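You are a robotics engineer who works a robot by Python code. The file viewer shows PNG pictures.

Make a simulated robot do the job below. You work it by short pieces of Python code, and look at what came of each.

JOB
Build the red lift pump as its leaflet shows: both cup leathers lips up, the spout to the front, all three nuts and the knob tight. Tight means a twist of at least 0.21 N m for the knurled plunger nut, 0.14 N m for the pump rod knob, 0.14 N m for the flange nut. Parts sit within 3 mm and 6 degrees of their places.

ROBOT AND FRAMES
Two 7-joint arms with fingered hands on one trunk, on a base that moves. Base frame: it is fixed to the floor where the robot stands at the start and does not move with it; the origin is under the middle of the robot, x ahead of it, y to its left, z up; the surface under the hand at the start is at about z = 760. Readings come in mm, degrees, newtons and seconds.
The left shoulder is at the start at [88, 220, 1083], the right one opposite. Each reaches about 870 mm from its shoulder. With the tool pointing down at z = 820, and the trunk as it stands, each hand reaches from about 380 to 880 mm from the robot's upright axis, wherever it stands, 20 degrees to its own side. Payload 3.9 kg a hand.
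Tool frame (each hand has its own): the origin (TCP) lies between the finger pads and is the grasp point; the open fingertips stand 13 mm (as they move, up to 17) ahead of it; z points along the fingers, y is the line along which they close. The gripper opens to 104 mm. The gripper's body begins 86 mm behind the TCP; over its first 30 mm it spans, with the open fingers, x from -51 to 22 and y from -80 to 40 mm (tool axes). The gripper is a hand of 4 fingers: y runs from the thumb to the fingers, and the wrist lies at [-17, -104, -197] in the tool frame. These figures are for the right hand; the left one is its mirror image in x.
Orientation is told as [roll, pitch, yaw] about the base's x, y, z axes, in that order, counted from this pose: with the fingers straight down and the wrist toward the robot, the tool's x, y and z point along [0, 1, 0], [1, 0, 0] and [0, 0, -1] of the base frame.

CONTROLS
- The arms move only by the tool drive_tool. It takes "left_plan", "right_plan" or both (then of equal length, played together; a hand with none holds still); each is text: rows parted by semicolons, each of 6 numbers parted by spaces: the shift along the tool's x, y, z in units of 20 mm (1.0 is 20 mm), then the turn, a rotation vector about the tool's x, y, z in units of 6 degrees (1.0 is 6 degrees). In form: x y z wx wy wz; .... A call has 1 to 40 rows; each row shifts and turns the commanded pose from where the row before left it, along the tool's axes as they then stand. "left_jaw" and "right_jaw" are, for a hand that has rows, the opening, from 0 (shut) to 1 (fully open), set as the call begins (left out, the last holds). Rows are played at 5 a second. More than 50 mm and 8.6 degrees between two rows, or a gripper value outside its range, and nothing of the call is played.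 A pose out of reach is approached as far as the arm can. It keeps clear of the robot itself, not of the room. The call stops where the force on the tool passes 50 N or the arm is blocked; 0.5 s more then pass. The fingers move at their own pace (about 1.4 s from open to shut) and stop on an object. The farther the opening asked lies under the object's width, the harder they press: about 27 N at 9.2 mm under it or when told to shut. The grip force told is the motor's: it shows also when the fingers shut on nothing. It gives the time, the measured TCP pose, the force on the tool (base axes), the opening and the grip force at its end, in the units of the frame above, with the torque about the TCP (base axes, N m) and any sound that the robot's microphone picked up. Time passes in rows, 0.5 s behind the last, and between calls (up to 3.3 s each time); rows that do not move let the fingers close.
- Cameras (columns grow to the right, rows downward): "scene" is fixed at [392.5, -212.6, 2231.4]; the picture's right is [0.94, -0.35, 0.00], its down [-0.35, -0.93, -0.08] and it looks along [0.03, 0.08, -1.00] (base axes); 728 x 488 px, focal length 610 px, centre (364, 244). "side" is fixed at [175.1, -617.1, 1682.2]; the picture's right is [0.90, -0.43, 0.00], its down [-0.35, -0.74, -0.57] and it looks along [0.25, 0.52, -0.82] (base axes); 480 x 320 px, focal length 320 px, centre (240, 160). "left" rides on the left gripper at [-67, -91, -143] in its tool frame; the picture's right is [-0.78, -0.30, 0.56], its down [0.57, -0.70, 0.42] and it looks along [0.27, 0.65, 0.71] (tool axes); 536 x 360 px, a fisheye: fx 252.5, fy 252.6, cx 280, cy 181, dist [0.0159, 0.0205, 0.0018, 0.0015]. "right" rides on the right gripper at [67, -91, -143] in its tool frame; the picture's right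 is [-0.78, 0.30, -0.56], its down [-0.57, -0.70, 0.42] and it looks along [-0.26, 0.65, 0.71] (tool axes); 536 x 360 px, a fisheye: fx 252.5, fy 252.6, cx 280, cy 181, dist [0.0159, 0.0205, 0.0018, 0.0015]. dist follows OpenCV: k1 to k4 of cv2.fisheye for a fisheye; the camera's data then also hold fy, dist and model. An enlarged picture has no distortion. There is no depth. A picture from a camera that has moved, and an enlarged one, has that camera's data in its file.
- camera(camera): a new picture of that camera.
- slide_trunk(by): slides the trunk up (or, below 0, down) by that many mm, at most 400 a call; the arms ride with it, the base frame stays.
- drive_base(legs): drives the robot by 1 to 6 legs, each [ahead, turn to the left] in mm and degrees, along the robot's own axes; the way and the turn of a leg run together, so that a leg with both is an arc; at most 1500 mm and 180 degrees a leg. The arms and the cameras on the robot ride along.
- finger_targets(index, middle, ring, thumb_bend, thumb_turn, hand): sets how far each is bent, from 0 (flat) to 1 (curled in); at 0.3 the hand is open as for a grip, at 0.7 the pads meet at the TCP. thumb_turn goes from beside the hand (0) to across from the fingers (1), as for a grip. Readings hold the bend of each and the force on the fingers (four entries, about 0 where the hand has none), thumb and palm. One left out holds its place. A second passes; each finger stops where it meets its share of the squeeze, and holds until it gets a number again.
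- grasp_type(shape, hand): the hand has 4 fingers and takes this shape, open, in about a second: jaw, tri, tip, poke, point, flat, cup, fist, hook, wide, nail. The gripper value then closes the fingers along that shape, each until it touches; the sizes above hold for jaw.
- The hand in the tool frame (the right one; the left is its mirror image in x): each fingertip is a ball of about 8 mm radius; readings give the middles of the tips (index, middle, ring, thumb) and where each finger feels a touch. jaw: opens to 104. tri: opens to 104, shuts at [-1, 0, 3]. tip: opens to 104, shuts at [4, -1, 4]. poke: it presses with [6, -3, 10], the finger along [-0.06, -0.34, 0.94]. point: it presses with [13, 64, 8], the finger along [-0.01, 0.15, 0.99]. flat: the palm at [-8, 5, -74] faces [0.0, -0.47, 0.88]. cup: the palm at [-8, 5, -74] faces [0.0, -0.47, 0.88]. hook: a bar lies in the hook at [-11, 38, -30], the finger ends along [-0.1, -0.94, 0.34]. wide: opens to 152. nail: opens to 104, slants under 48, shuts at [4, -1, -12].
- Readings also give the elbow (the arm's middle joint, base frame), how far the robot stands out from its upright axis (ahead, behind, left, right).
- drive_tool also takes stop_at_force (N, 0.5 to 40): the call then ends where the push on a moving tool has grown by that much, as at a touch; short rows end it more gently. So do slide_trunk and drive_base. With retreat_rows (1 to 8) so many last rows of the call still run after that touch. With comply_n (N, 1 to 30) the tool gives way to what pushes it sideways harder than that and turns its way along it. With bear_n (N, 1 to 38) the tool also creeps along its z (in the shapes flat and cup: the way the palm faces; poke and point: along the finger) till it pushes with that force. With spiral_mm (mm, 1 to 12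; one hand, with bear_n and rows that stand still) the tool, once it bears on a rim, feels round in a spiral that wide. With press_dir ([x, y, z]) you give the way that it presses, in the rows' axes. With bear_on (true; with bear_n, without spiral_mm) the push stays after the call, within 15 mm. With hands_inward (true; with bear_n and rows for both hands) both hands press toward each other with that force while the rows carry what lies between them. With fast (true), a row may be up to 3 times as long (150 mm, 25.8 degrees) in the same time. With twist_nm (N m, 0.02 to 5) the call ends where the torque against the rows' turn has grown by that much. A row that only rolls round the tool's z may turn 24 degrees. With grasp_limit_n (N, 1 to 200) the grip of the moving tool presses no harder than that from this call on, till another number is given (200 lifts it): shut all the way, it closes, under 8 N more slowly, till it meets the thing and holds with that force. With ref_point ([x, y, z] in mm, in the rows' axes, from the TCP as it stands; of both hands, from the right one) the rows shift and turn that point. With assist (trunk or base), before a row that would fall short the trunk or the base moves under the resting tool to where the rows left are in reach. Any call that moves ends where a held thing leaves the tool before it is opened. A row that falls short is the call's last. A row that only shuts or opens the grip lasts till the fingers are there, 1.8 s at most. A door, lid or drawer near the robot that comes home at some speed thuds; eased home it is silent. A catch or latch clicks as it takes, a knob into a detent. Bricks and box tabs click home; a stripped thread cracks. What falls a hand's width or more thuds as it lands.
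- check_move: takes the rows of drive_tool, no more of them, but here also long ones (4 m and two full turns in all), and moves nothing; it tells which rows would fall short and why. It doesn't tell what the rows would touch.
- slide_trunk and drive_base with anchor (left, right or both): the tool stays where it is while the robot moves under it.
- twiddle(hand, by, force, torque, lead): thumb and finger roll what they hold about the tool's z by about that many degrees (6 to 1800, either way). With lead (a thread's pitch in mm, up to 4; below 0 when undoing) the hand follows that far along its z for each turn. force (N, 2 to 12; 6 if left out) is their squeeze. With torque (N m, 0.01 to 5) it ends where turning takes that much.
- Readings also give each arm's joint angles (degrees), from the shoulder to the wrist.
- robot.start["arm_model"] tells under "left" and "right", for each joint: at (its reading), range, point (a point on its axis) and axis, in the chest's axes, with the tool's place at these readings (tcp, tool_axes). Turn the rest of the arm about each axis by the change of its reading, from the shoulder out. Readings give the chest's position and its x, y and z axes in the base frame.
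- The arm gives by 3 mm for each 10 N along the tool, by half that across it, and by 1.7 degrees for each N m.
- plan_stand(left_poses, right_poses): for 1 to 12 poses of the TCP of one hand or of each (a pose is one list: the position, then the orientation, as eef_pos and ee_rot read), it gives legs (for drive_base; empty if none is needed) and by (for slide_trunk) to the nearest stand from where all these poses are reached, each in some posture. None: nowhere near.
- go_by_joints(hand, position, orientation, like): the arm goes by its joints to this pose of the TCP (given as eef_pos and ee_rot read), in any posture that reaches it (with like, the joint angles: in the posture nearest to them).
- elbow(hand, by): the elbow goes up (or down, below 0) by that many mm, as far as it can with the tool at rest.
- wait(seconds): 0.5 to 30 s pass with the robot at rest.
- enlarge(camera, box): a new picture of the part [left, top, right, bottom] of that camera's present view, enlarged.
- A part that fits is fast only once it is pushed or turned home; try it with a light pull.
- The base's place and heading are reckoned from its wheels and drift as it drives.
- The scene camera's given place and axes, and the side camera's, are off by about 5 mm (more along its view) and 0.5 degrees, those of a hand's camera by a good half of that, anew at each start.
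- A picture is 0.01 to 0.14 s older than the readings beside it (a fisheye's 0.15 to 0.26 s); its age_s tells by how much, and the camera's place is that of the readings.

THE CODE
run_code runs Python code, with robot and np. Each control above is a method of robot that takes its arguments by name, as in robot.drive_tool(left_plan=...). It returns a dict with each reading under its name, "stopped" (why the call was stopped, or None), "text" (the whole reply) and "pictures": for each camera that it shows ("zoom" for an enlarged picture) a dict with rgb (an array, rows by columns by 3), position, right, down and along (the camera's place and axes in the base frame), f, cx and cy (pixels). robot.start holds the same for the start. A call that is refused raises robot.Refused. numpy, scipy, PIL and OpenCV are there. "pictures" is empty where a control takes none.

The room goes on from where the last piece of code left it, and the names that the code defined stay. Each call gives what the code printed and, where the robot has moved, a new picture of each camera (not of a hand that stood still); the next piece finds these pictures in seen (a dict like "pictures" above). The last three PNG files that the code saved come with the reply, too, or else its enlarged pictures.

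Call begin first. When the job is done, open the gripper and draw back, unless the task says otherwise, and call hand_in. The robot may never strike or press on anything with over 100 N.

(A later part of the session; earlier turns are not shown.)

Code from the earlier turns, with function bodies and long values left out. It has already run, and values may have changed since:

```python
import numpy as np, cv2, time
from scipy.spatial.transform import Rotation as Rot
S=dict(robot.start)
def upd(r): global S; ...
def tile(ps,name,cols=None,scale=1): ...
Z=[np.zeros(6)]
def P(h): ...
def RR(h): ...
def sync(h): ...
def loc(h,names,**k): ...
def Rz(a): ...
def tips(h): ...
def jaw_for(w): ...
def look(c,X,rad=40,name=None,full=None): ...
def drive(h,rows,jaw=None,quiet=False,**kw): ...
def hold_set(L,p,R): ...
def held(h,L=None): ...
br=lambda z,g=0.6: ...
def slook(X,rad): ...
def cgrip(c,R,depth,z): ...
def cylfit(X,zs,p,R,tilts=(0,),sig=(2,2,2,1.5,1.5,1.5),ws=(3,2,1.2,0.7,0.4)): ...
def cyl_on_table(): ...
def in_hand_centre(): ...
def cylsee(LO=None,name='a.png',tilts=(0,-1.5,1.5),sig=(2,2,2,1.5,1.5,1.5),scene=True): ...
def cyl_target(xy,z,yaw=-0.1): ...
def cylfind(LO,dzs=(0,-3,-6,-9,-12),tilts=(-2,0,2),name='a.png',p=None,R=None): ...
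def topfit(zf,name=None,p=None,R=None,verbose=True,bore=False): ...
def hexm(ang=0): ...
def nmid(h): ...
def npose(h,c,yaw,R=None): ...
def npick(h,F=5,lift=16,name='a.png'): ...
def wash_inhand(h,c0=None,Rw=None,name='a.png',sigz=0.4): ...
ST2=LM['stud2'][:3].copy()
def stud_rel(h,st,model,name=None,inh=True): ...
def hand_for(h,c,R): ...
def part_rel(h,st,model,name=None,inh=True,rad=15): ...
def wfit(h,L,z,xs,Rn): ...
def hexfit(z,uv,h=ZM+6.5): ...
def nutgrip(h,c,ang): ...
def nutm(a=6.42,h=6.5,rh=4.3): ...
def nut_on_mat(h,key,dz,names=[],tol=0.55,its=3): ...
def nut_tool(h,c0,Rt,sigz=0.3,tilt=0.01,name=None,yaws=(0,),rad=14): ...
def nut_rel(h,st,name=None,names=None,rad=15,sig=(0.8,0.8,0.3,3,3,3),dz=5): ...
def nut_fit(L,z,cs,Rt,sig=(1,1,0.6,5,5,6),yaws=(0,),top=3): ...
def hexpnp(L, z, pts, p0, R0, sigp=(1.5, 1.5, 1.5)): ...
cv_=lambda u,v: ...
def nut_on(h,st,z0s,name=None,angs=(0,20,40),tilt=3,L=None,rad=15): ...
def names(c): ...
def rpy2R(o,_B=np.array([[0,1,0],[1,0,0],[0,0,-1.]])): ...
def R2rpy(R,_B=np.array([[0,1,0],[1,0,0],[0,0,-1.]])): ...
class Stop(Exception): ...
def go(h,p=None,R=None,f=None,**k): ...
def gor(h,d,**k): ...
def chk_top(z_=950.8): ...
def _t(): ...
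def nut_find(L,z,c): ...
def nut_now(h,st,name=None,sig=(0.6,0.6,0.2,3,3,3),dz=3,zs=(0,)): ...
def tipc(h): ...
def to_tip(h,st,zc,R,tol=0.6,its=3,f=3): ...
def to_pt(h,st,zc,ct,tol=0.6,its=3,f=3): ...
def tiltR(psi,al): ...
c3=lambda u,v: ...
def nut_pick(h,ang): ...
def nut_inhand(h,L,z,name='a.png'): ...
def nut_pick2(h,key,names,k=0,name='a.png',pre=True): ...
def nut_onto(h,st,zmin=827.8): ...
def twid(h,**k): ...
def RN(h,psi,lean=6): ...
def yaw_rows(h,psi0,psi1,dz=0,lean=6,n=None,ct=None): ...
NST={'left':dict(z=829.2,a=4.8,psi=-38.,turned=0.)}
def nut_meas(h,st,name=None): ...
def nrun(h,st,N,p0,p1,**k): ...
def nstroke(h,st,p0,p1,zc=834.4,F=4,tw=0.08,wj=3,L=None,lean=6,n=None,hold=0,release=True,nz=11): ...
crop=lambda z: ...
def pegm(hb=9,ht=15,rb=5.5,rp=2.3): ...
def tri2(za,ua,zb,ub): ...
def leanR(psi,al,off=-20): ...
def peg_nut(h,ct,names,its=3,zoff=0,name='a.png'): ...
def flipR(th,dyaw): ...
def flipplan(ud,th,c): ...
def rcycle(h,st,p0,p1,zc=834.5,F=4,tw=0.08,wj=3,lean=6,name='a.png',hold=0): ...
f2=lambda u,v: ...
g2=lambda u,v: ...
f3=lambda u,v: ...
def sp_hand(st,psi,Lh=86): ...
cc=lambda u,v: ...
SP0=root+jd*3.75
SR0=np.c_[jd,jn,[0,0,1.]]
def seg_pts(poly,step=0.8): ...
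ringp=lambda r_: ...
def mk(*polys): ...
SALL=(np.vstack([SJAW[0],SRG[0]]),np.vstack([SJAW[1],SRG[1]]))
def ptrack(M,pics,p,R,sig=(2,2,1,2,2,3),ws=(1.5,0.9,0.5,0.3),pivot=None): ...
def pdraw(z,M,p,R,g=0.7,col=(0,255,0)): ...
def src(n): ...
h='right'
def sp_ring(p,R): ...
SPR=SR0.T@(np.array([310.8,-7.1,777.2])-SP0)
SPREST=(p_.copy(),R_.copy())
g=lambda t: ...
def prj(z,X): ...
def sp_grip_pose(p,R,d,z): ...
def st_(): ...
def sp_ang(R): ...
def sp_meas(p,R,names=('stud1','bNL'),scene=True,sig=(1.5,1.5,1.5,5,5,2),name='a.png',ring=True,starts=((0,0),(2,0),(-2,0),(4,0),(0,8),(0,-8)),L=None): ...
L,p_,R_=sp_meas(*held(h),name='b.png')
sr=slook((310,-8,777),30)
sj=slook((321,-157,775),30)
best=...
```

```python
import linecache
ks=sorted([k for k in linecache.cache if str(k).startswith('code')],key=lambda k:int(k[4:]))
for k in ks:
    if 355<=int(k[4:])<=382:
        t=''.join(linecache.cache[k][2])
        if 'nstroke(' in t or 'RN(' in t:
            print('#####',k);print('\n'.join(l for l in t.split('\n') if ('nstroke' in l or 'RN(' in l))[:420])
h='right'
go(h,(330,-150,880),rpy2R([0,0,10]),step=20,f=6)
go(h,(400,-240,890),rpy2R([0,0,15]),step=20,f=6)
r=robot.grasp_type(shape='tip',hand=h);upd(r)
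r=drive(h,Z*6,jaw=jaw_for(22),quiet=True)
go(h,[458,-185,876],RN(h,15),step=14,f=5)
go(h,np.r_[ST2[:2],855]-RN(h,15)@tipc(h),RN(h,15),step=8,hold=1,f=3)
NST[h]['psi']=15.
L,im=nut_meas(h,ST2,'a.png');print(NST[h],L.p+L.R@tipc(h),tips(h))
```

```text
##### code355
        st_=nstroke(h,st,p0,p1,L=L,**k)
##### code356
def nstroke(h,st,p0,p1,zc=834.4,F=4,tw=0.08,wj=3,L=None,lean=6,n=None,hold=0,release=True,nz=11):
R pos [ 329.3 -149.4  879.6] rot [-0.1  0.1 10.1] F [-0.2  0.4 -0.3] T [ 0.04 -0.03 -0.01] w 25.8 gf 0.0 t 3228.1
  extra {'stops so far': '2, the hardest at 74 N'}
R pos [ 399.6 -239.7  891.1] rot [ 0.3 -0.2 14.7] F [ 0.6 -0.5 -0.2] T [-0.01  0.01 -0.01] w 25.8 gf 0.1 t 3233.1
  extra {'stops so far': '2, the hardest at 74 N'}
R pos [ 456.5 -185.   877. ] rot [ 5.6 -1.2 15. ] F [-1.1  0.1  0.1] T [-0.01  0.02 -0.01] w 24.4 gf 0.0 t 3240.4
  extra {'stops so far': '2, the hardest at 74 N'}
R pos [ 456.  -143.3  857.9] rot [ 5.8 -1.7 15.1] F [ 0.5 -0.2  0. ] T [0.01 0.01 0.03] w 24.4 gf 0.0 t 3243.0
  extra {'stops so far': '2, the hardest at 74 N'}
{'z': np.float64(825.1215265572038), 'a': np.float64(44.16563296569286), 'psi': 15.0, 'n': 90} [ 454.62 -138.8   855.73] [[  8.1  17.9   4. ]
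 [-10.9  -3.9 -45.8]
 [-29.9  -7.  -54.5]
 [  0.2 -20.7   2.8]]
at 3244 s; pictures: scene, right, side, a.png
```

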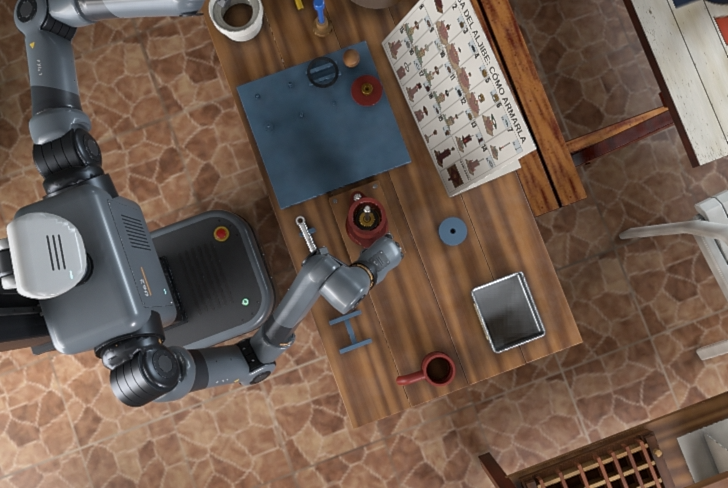

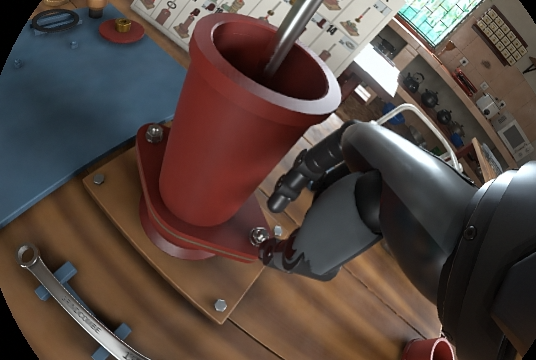

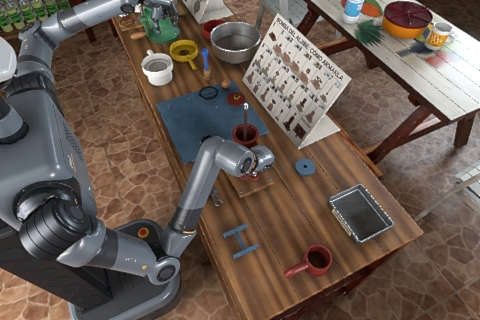

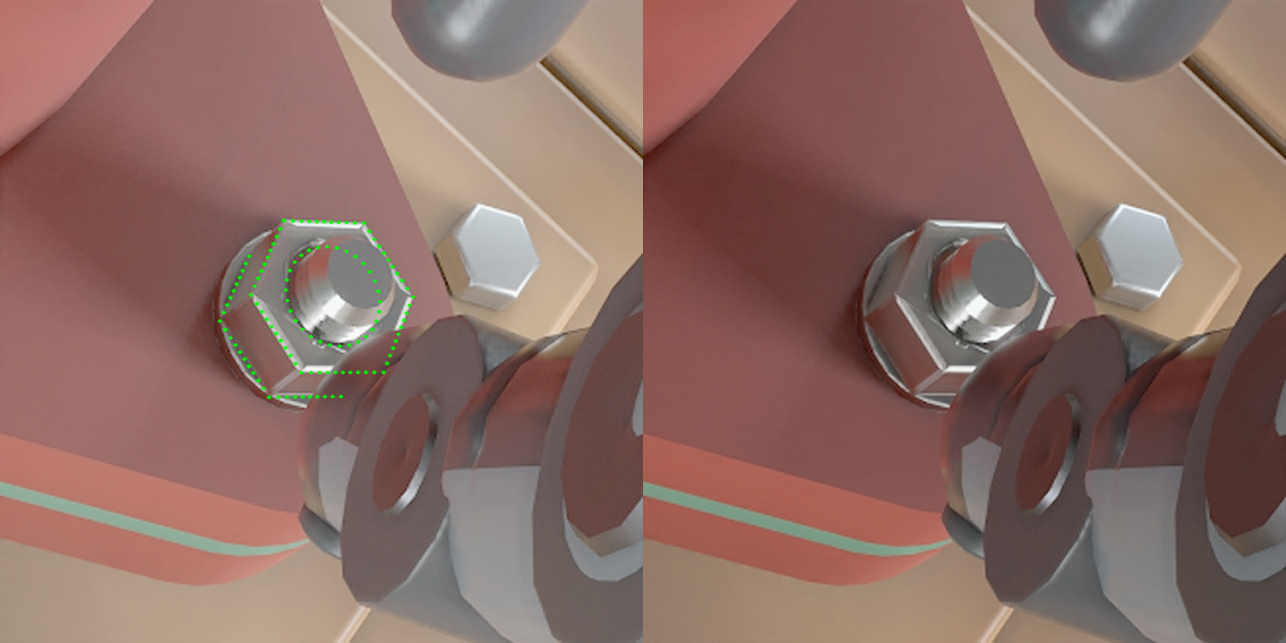

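```python
def rep(h,r,st,tag=''):
    p=np.array(r[h+'_eef_pos']);R=rpy2R(r[h+'_ee_rot']);F=np.array(r.get(h+'_mean force',r[h+'_contact_force']));T=np.array(r[h+'_torque'])
    Tz=T[2]+np.cross((p-st)/1000,F)[2]
    tc=r.get(h+'_touch') or []
    pc=P(h)
    tw=[np.round(p+R@np.array(t)-np.r_[st[:2],0],1).tolist() for t in tc if t is not None]
    tp=np.array(r[h+'_fingertips'])[[0,3]]@R.T+p-np.r_[st[:2],0]
    print(tag,'w',r[h+'_gripper_width'],'gf',r[h+'_finger_force'],'ff',np.array(r[h+'_finger forces'])[[0,4]],'F',np.round(F,1),'Tz %.3f'%Tz,'yaw',r[h+'_ee_rot'][2],'\n     touch',tw,'tips',np.round(tp,1).tolist(),('STOP '+r['stopped'][:80]) if r.get('stopped') else '')
    for l in r['text'].split('\n'):
        if 'crack' in l or 'sound' in l or 'click' in l: print('   !!',l)
    return Tz
go(h,np.r_[ST2[:2],838]-RN(h,32)@tipc(h),RN(h,32),step=6,astep=4,hold=1,f=3);NST[h]['psi']=32.
L,im=nut_meas(h,ST2,'a.png');e=np.r_[ST2[:2],834.0]-(L.p+L.R@tipc(h));print(e,'reading-vision',np.array(S[h+'_eef_pos'])-L.p)
gor(h,e,step=2,hold=1,f=3)
L,im=nut_meas(h,ST2,'a.png');print(L.p+L.R@tipc(h),'reading-vision',np.array(S[h+'_eef_pos'])-L.p)
r=drive(h,Z*9,jaw=jaw_for(0),grasp_limit_n=5,quiet=True);rep(h,r,ST2,'5N')
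r=drive(h,Z*4,jaw=jaw_for(0),grasp_limit_n=10,quiet=True);rep(h,r,ST2,'10N')
L,im=nut_meas(h,ST2,'a.png');print(L.p+L.R@tipc(h))
```

```text
R pos [ 457.5 -140.4  841.5] rot [ 4.9 -2.9 31.9] F [-0.4  0.9  0.2] T [ 0.02  0.   -0.03] w 24.4 gf 0.1 t 3244.9
  extra {'stops so far': '2, the hardest at 74 N'}
[-0.51 -0.18 -4.85] reading-vision [-0.48  0.84 -0.3 ]
R pos [ 456.8 -142.1  836.2] rot [ 4.9 -2.9 31.8] F [-0.1  0.4  0.2] T [-0.02 -0.02  0.01] w 24.7 gf 0.0 t 3246.4
  extra {'stops so far': '2, the hardest at 74 N'}
[ 455.63 -137.58  833.67] reading-vision [-1.03 -0.78 -0.72]
5N w 5.7 gf 4.6 ff [10.7  2.5] F [0.4 0.7 4.6] Tz 0.013 yaw 31.9 
     touch [[2.1, 5.3, 832.1], [-3.3, -4.3, 834.8]] tips [[2.0, 5.8, 836.6], [-4.7, -7.9, 835.9]] 
10N w 2.9 gf 10.0 ff [10.8 10.3] F [0.3 1.1 7.1] Tz 0.024 yaw 31.9 
     touch [[3.5, 3.4, 831.9], [-1.5, -5.8, 834.8]] tips [[2.0, 5.6, 837.1], [-1.2, -6.8, 838.1]] 
[ 455.23 -137.27  836.62]
at 3251 s; pictures: scene, right, side, a.png
```

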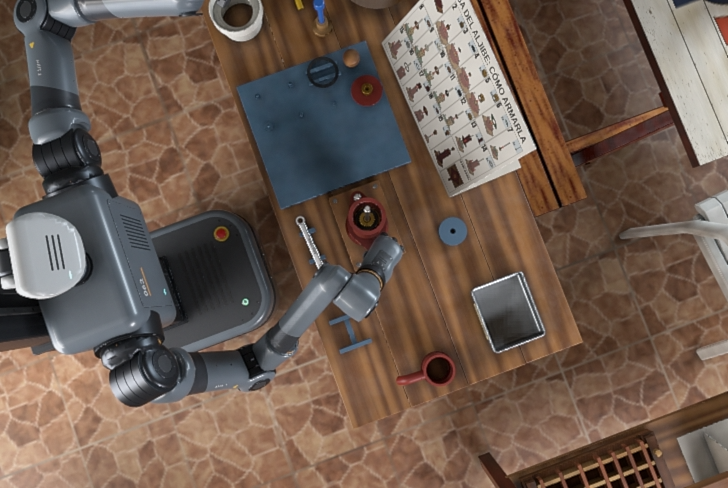

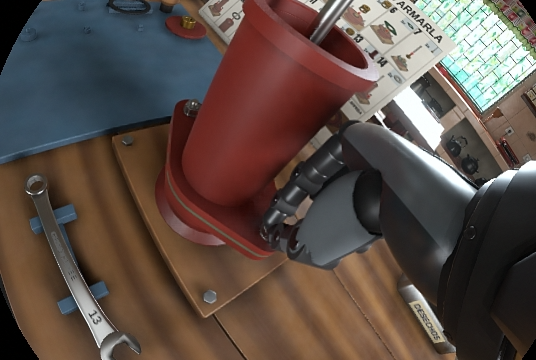

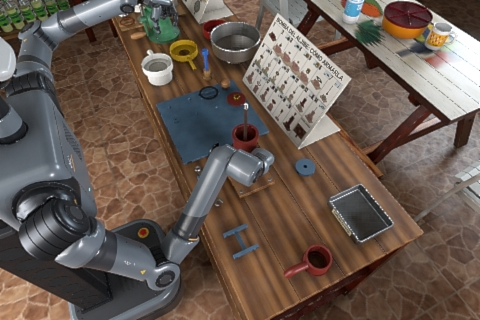

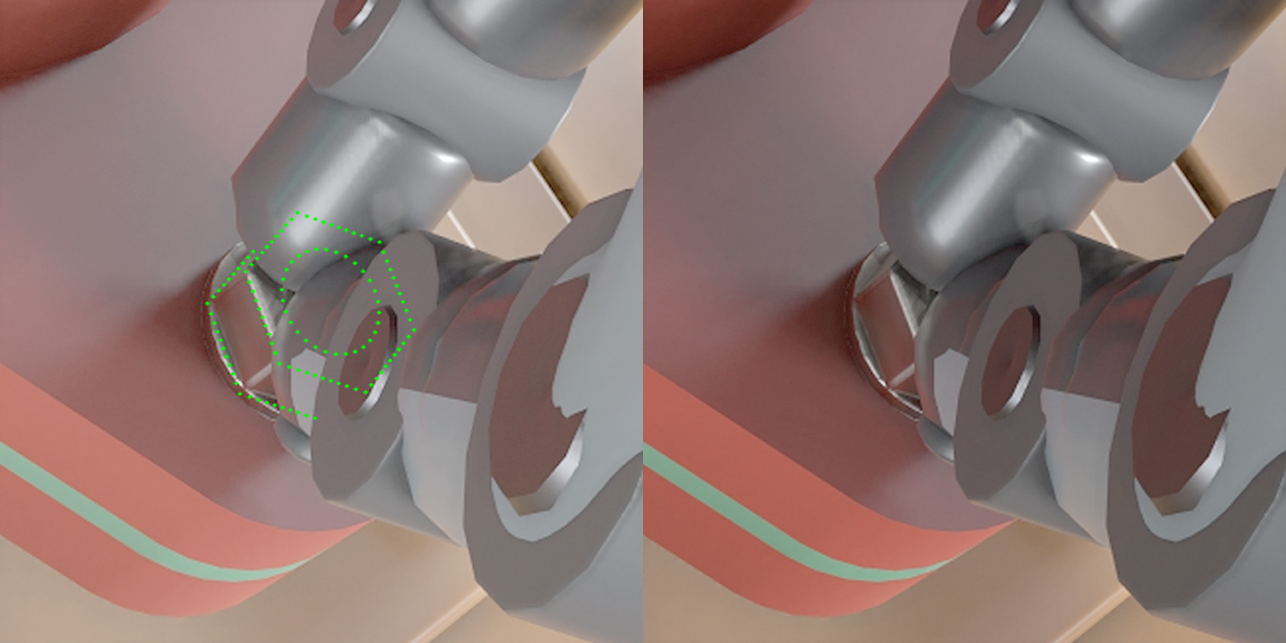

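```python
r=drive(h,Z*5,jaw=jaw_for(24),grasp_limit_n=200,quiet=True);sync(h)
gor(h,[0,-2,22],step=8,f=3)
NST[h]['a']=44.;NST[h]['z']=825.1
L,im=nut_meas(h,ST2,'a.png');print(NST[h])
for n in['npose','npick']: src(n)
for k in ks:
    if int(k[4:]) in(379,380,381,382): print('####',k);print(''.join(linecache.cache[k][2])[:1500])
```

```text
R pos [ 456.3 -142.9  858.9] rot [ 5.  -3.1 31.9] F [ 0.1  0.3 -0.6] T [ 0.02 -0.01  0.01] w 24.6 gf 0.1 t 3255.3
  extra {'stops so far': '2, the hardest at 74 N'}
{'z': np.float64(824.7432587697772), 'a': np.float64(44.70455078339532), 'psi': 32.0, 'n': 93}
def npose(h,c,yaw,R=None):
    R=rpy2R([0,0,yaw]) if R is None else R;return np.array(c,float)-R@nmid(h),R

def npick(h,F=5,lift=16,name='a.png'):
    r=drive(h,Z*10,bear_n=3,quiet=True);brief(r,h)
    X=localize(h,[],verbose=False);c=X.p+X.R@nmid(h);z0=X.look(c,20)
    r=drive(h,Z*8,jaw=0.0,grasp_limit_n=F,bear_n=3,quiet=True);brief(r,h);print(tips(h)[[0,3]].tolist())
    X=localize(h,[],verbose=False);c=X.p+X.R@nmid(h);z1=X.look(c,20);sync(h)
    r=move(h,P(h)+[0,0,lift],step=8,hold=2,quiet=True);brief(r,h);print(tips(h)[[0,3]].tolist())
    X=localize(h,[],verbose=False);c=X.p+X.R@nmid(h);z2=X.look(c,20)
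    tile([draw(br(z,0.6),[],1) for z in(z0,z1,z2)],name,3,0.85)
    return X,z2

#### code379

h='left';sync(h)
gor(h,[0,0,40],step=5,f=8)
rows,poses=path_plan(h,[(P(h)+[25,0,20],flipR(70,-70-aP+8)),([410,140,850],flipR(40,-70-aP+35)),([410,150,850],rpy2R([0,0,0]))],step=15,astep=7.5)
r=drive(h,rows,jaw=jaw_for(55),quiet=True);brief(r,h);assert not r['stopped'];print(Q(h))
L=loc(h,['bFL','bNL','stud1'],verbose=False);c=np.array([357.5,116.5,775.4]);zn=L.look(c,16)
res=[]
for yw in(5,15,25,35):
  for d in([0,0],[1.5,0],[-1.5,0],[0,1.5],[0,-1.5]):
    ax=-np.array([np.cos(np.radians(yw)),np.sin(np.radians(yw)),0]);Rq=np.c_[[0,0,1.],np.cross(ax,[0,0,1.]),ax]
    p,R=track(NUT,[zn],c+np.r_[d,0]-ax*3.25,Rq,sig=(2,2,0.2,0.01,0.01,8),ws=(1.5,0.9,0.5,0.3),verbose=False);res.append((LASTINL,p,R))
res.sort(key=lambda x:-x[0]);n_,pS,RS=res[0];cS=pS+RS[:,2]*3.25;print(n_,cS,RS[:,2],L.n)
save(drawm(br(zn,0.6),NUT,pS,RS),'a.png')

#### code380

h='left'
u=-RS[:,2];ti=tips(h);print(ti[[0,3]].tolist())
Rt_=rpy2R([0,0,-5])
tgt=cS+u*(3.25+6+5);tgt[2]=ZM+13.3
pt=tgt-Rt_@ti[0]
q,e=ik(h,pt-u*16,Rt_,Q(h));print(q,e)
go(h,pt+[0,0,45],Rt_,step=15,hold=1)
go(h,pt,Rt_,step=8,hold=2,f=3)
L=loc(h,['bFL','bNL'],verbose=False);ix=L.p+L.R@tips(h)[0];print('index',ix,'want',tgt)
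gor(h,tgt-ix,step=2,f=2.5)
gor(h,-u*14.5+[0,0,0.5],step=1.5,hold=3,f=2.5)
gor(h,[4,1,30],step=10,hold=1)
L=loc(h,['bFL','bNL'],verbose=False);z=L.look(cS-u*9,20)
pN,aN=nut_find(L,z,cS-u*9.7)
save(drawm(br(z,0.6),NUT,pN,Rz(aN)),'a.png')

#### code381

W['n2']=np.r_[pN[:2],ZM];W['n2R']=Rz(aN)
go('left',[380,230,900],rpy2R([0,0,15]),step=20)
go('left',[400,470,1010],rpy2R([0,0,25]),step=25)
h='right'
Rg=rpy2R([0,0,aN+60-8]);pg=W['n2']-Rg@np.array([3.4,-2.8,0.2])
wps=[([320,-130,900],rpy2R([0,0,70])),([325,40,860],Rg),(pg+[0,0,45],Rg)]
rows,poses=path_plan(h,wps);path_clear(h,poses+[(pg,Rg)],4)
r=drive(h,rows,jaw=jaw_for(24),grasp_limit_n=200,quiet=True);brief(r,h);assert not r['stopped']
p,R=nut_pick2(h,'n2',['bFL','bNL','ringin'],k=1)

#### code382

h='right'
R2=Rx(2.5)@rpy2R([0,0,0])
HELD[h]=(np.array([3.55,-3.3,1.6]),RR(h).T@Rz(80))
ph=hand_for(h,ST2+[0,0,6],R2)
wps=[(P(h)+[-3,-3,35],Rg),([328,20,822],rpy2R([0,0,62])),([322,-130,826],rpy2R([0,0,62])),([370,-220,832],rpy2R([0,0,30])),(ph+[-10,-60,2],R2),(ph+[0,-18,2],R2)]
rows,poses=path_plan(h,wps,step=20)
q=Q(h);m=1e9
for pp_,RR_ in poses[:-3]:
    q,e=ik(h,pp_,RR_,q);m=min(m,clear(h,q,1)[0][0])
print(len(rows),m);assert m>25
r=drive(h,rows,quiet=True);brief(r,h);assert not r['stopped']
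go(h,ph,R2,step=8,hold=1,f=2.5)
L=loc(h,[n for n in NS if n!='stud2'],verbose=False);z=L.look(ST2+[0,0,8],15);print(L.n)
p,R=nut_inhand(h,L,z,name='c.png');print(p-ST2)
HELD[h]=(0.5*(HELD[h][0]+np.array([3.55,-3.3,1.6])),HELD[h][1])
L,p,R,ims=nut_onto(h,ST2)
at 3256 s; pictures: scene, right, side, a.png
```

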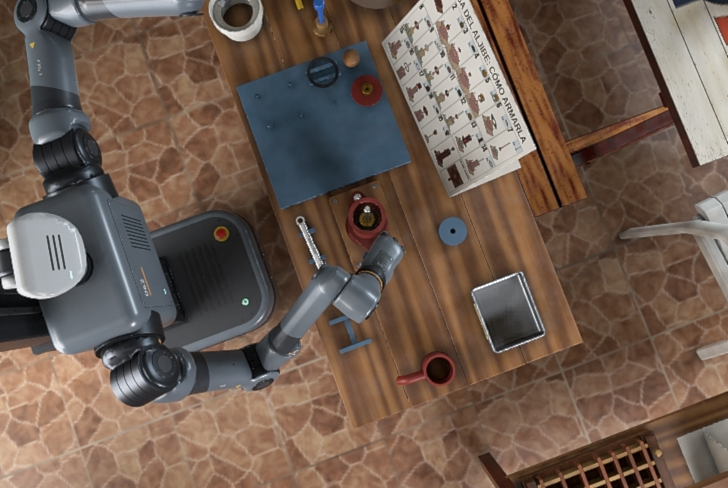

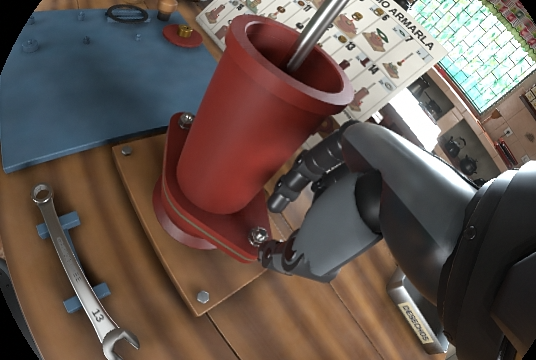

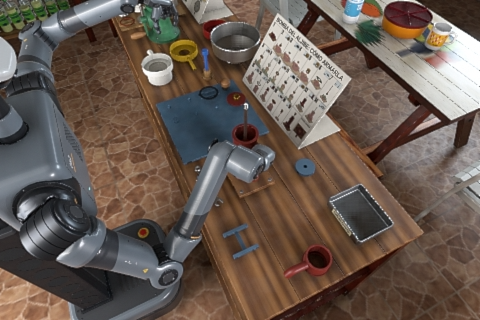

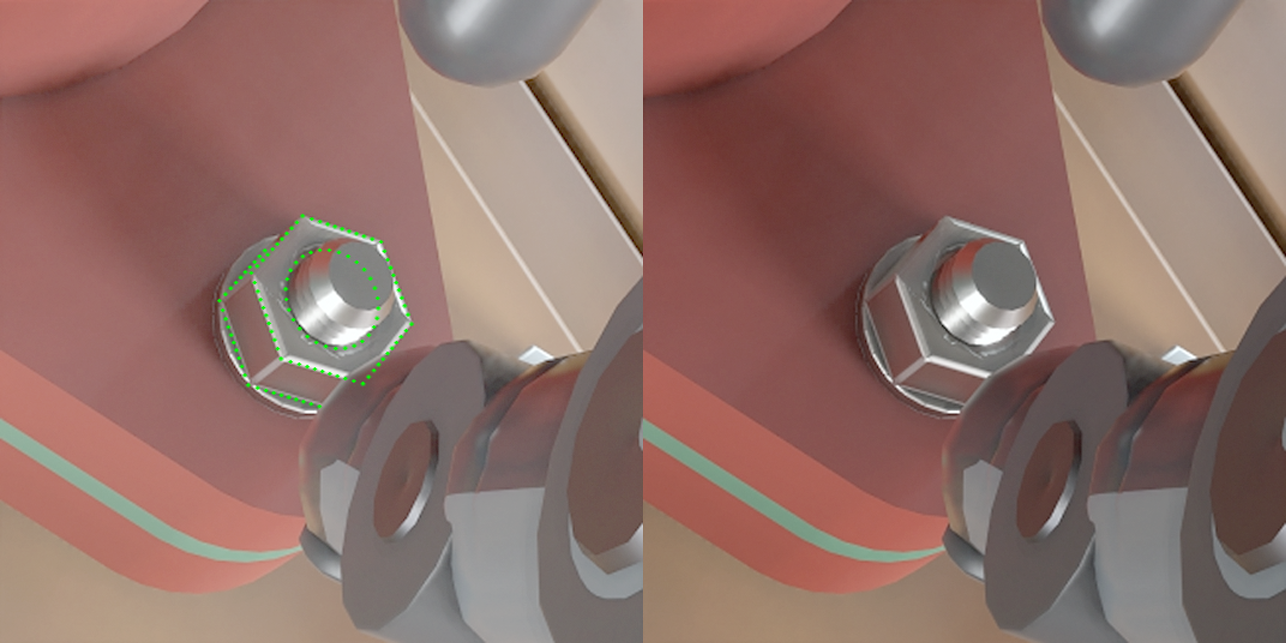

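```python
gor(h,[0,-4,12],step=8,f=3)
r=robot.grasp_type(shape='nail',hand=h);upd(r);sync(h)
r=drive(h,Z*6,jaw=jaw_for(25),quiet=True);print(tips(h))
def nailc(h): return np.array([3.5 if h=='right' else -3.5,-3.0,1.0])
LN=4
go(h,np.r_[ST2[:2],842]-RN(h,34,LN)@nailc(h),RN(h,34,LN),step=6,astep=4,hold=1,f=3);NST[h]['psi']=34.
L,im=nut_meas(h,ST2,'a.png');e=np.r_[ST2[:2],842]-(L.p+L.R@nailc(h));print(e)
gor(h,e*[1,1,0]+[0,0,e[2]-13.5],step=3,hold=1,f=3)
L,im=nut_meas(h,ST2,'a.png');print(L.p+L.R@nailc(h),'reading-vision',np.array(S[h+'_eef_pos'])-L.p,NST[h])
```

```text
R pos [ 457.7 -146.9  871. ] rot [ 5.  -3.1 31.9] F [ 0.5 -0.1  0.4] T [-0.01  0.    0.01] w 24.6 gf 0.2 t 3256.8
  extra {'stops so far': '2, the hardest at 74 N'}
[[  9.   19.1 -12.2]
 [-10.9  -2.4 -45.5]
 [-30.   -7.  -54.2]
 [  0.8 -20.1 -12.8]]
R pos [ 460.3 -138.7  841.7] rot [ 3.2 -2.4 34.1] F [-0.4 -0.4 -0.4] T [0.03 0.02 0.02] w 24.4 gf 0.0 t 3262.6
  extra {'stops so far': '2, the hardest at 74 N'}
[ 0.88 -0.48  0.6 ]
R pos [ 459.8 -139.1  829. ] rot [ 3.2 -2.4 34.1] F [-0.2  0.2  0. ] T [0.03 0.02 0.02] w 24.4 gf 0.0 t 3264.9
  extra {'stops so far': '2, the hardest at 74 N'}
[ 455.29 -138.48  828.97] reading-vision [ 0.27  0.76 -1.19] {'z': np.float64(824.7481197273092), 'a': np.float64(47.78629168661056), 'psi': 34.0, 'n': 83}
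at 3265 s; pictures: scene, right, side, a.png
```

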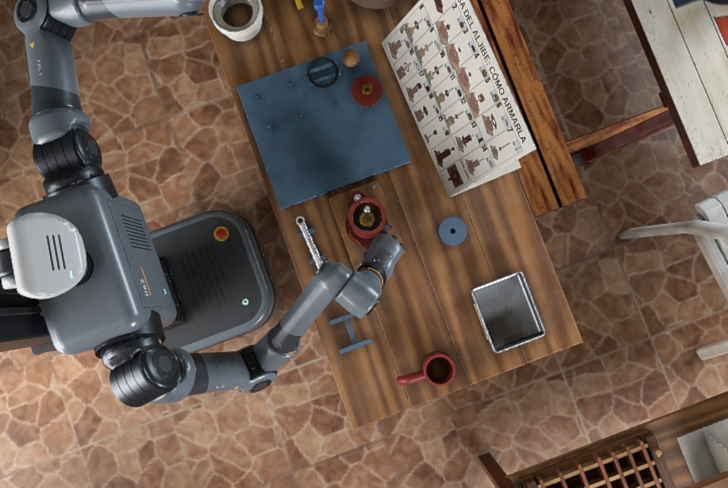

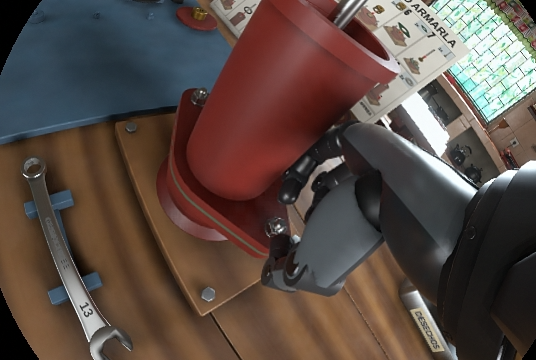

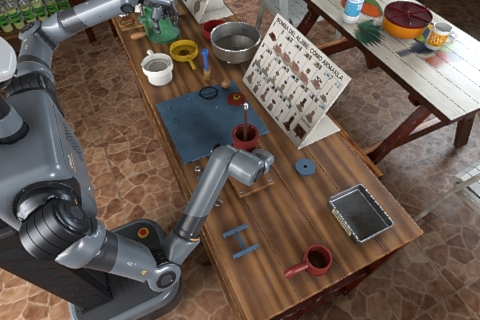

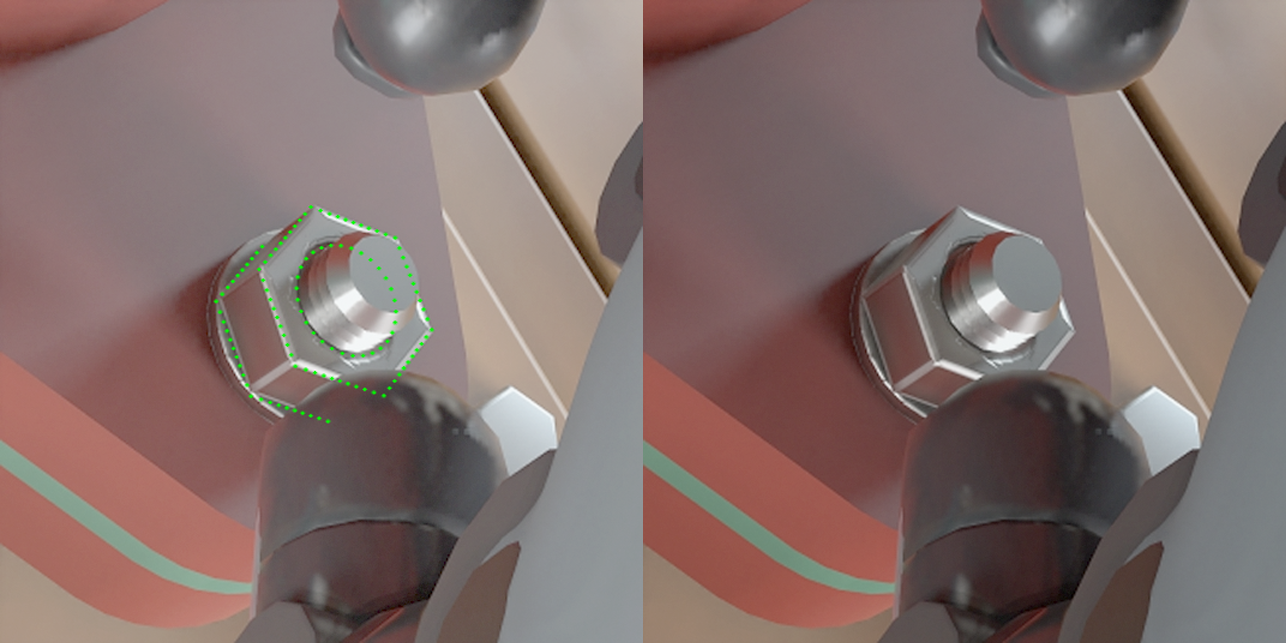

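```python
r=drive(h,Z*10,bear_n=3,quiet=True);rep(h,r,ST2,'bear');sync(h);print(P(h))
L,im=nut_meas(h,ST2,'b.png');print(L.p+L.R@nailc(h))
r=drive(h,Z*10,jaw=jaw_for(0),grasp_limit_n=5,bear_n=3,quiet=True);rep(h,r,ST2,'5N');print(tips(h)[[0,3]].tolist())
L,im=nut_meas(h,ST2,'a.png');print(L.p+L.R@nailc(h))
```

```text
bear w 24.8 gf 0.1 ff [0. 0.] F [-0.3 -0.1  0.6] Tz 0.009 yaw 34.1 
     touch [] tips [[14.4, 16.7, 833.9], [-13.4, -12.1, 832.4]] 
[ 458.7 -138.5  820.4]
[ 454.83 -138.13  819.87]
5N w 4.9 gf 5.0 ff [0. 0.] F [-0.4 -0.4  3. ] Tz -0.041 yaw 34.1 
     touch [] tips [[4.7, 9.6, 833.3], [-6.8, -8.7, 834.3]] 
[[8.3, 6.9, -12.4], [-0.3, -12.9, -14.7]]
[ 454.56 -137.44  820.04]
at 3275 s; pictures: scene, right, side, b.png, a.png
```

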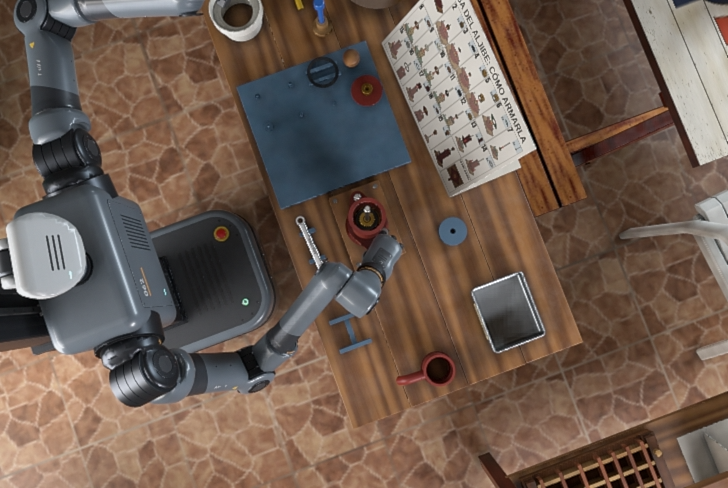

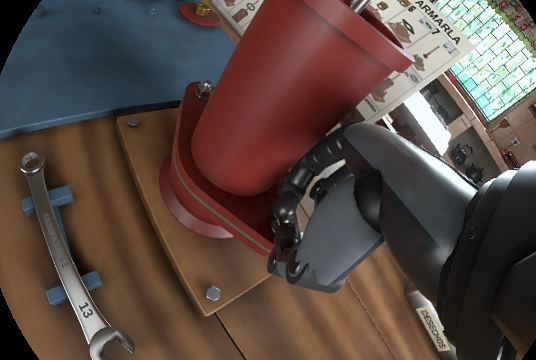

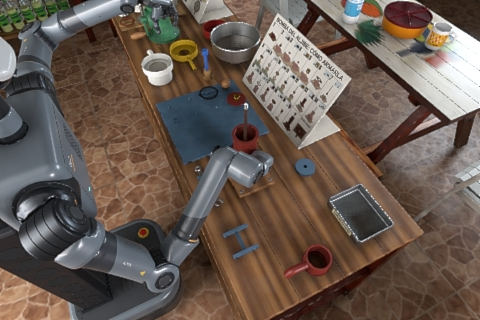

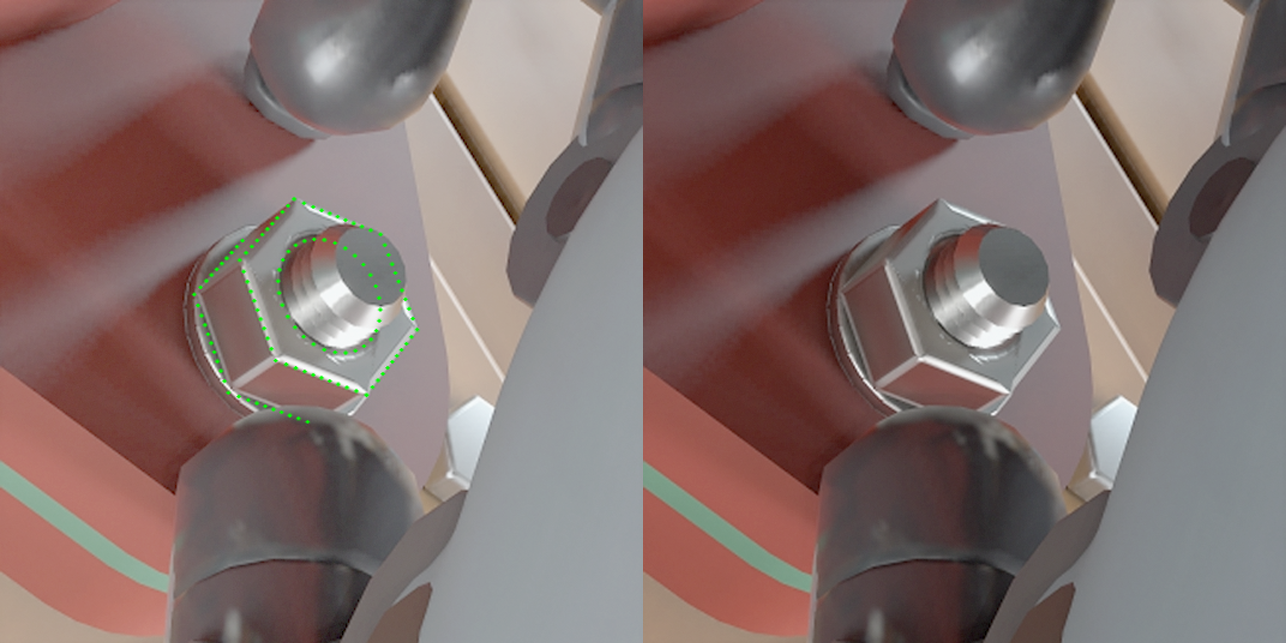

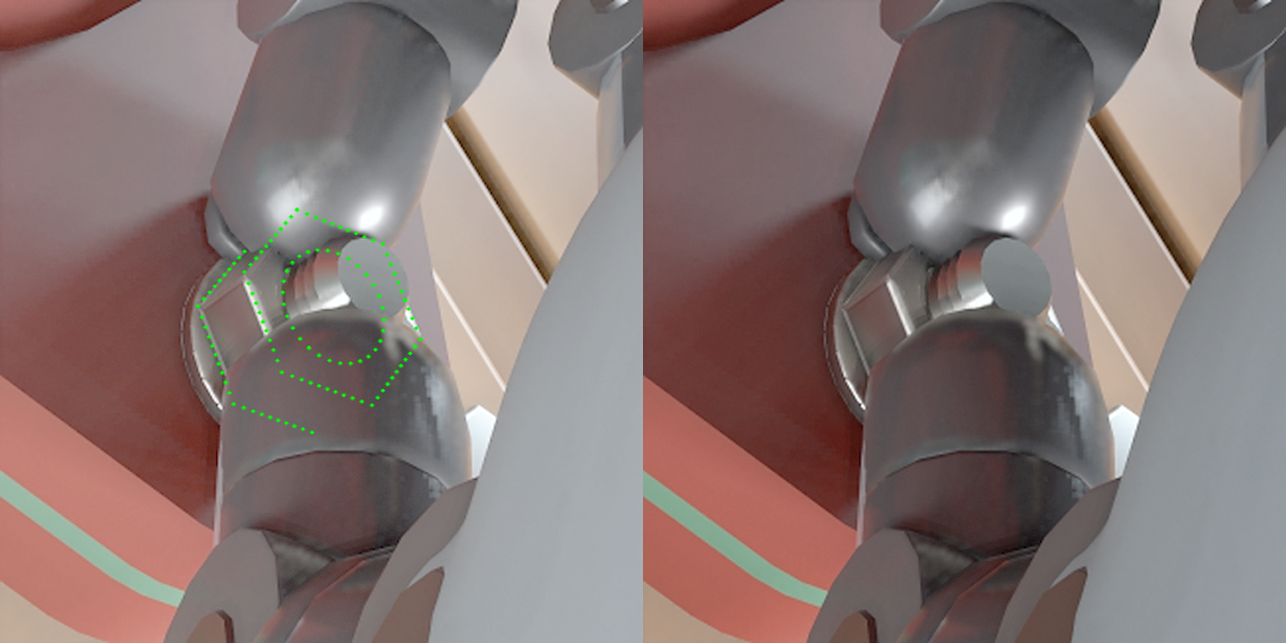

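```python
r=drive(h,Z*4,jaw=jaw_for(18),grasp_limit_n=200,quiet=True);sync(h)
gor(h,[0.4,0,2.0],step=2,hold=1)
L,im=nut_meas(h,ST2,'b.png');print(L.p+L.R@nailc(h))
for F_ in(5,10,16):
    r=drive(h,Z*(8 if F_==5 else 4),jaw=jaw_for(0),grasp_limit_n=F_,quiet=True);rep(h,r,ST2,'%dN'%F_)
L,im=nut_meas(h,ST2,'a.png');print(L.p+L.R@nailc(h))
```

```text
R pos [ 460.  -137.6  822. ] rot [ 3.2 -2.3 34.2] F [-0.8  0.1  1.1] T [-0.01  0.01 -0.02] w 16.9 gf 0.0 t 3280.7
  extra {'stops so far': '2, the hardest at 74 N'}
[ 455.75 -137.29  820.75]
5N w 4.4 gf 5.7 ff [0. 0.] F [-0.4  0.2  3. ] Tz -0.008 yaw 34.1 
     touch [] tips [[6.8, 10.8, 835.1], [-4.7, -7.7, 834.5]] 
10N w 5.0 gf 4.9 ff [1.8 8.1] F [0.7 0.6 3.8] Tz 0.003 yaw 34.1 
     touch [[6.0, 3.5, 829.1], [-2.2, -6.0, 833.1]] tips [[7.0, 10.6, 835.0], [-5.4, -7.4, 836.2]] 
16N w 5.1 gf 5.2 ff [1.7 8. ] F [1.4 0.3 3.1] Tz 0.001 yaw 34.1 
     touch [[6.3, 3.2, 828.9], [-1.7, -6.0, 832.3]] tips [[7.1, 10.3, 834.9], [-5.3, -7.7, 836.1]] 
[ 456.62 -137.1   821.6 ]
at 3286 s; pictures: scene, side, b.png, a.png
```

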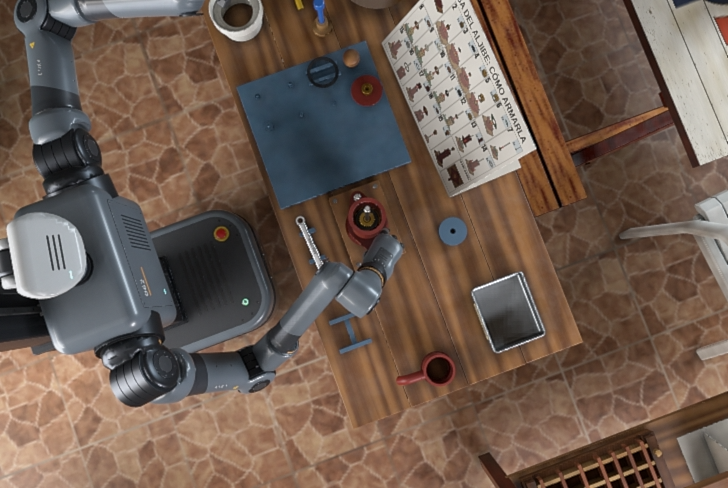

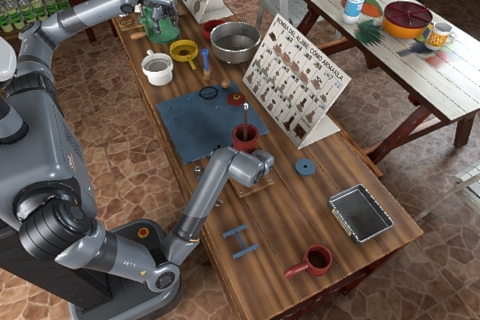

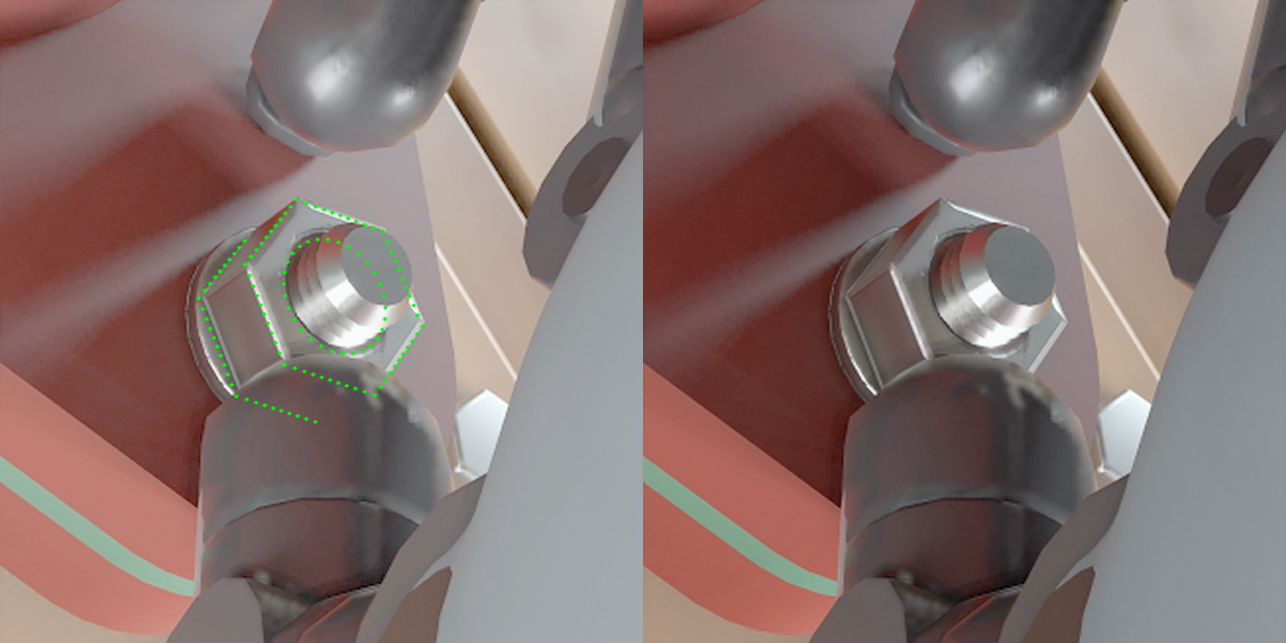

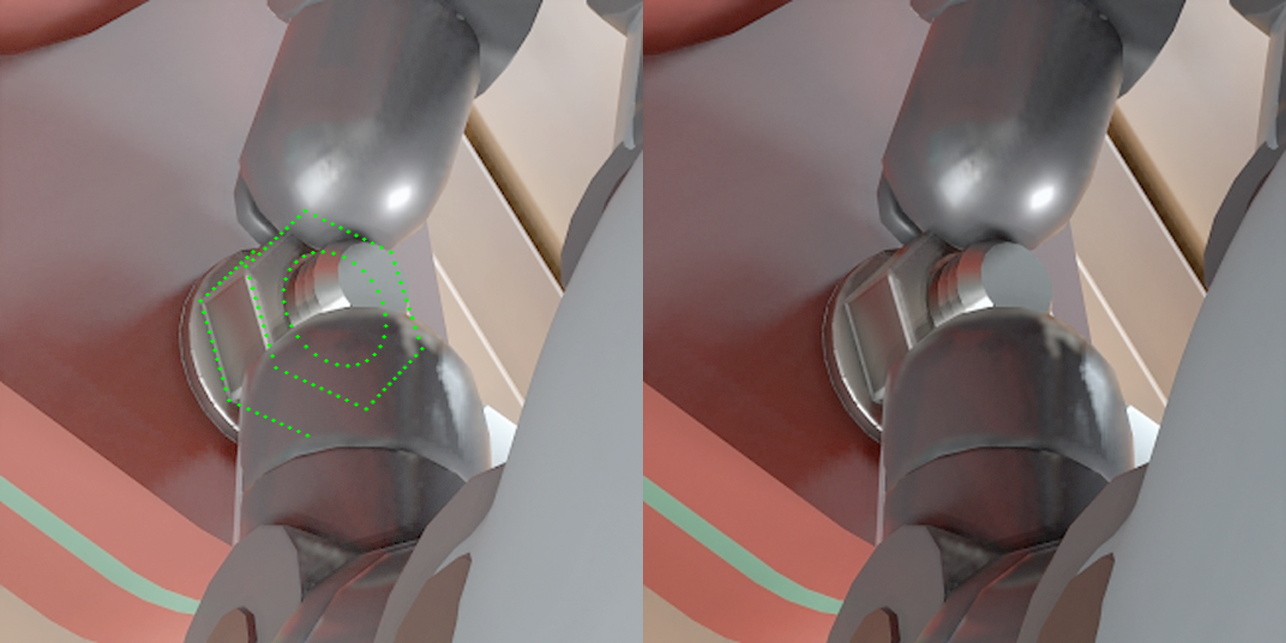

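```python
sync(h)
psi=34.
ct=np.array([3.0,-3.5,-6.0])
for i in range(6):
    r=drive(h,yaw_rows(h,psi,psi-6,lean=LN,n=3,ct=ct)+Z*3,jaw=0,grasp_limit_n=200 if i>=3 else 16,quiet=True,twist_nm=0.25);psi-=6;rep(h,r,ST2,'psi %d'%psi)
    if r['stopped']: break
NST[h]['psi']=psi
L,im=nut_meas(h,ST2,'a.png');print(L.p+L.R@nailc(h))
r=drive(h,Z*4,jaw=jaw_for(22),grasp_limit_n=200,quiet=True);sync(h)
L,im=nut_meas(h,ST2,'b.png');print(NST[h])
```

```text
psi 28 w 4.4 gf 5.3 ff [1.8 7.7] F [2.3 1.2 3.1] Tz 0.055 yaw 27.9 
     touch [[5.6, 3.8, 829.3], [-3.5, -5.3, 832.9]] tips [[7.5, 10.5, 835.5], [-7.0, -6.5, 835.5]] 
psi 22 w 4.3 gf 5.3 ff [1.7 8. ] F [1.6 0.9 2.7] Tz 0.005 yaw 21.7 
     touch [[6.9, 4.1, 830.2], [-3.5, -4.1, 832.3]] tips [[8.9, 9.6, 835.8], [-7.0, -5.2, 835.4]] 
psi 16 w 5.1 gf 4.8 ff [1.6 8.3] F [1.4 0.5 3. ] Tz 0.014 yaw 15.9 
     touch [[6.1, 1.5, 828.9], [-5.6, -4.0, 833.3]] tips [[8.6, 7.4, 835.2], [-8.7, -5.6, 835.0]] 
psi 10 w 5.1 gf 5.5 ff [1.8 6.7] F [1.1 0.9 3.1] Tz 0.016 yaw 10.0 
     touch [[6.0, 1.1, 828.4], [-5.6, -3.2, 833.2]] tips [[9.9, 6.1, 835.2], [-8.4, -4.5, 834.9]] 
psi 4 w 4.6 gf 4.8 ff [1.8 8.5] F [1.  1.1 3.1] Tz 0.060 yaw 4.2 
     touch [[7.8, -0.6, 829.1], [-4.4, -4.9, 832.7]] tips [[11.8, 3.8, 835.9], [-8.1, -6.4, 835.2]] 
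psi -2 w 4.6 gf 5.2 ff [1.8 8. ] F [1.4 1.7 2.8] Tz 0.044 yaw -1.8 
     touch [[7.0, -1.1, 828.4], [-4.9, -4.3, 833.9]] tips [[12.3, 3.1, 835.6], [-7.8, -4.7, 834.7]] 
[ 456.51 -136.57  822.05]
{'z': np.float64(825.3436747179906), 'a': np.float64(14.94609315543124), 'psi': -2.0, 'n': 93}
at 3297 s; pictures: scene, right, side, a.png, b.png
```

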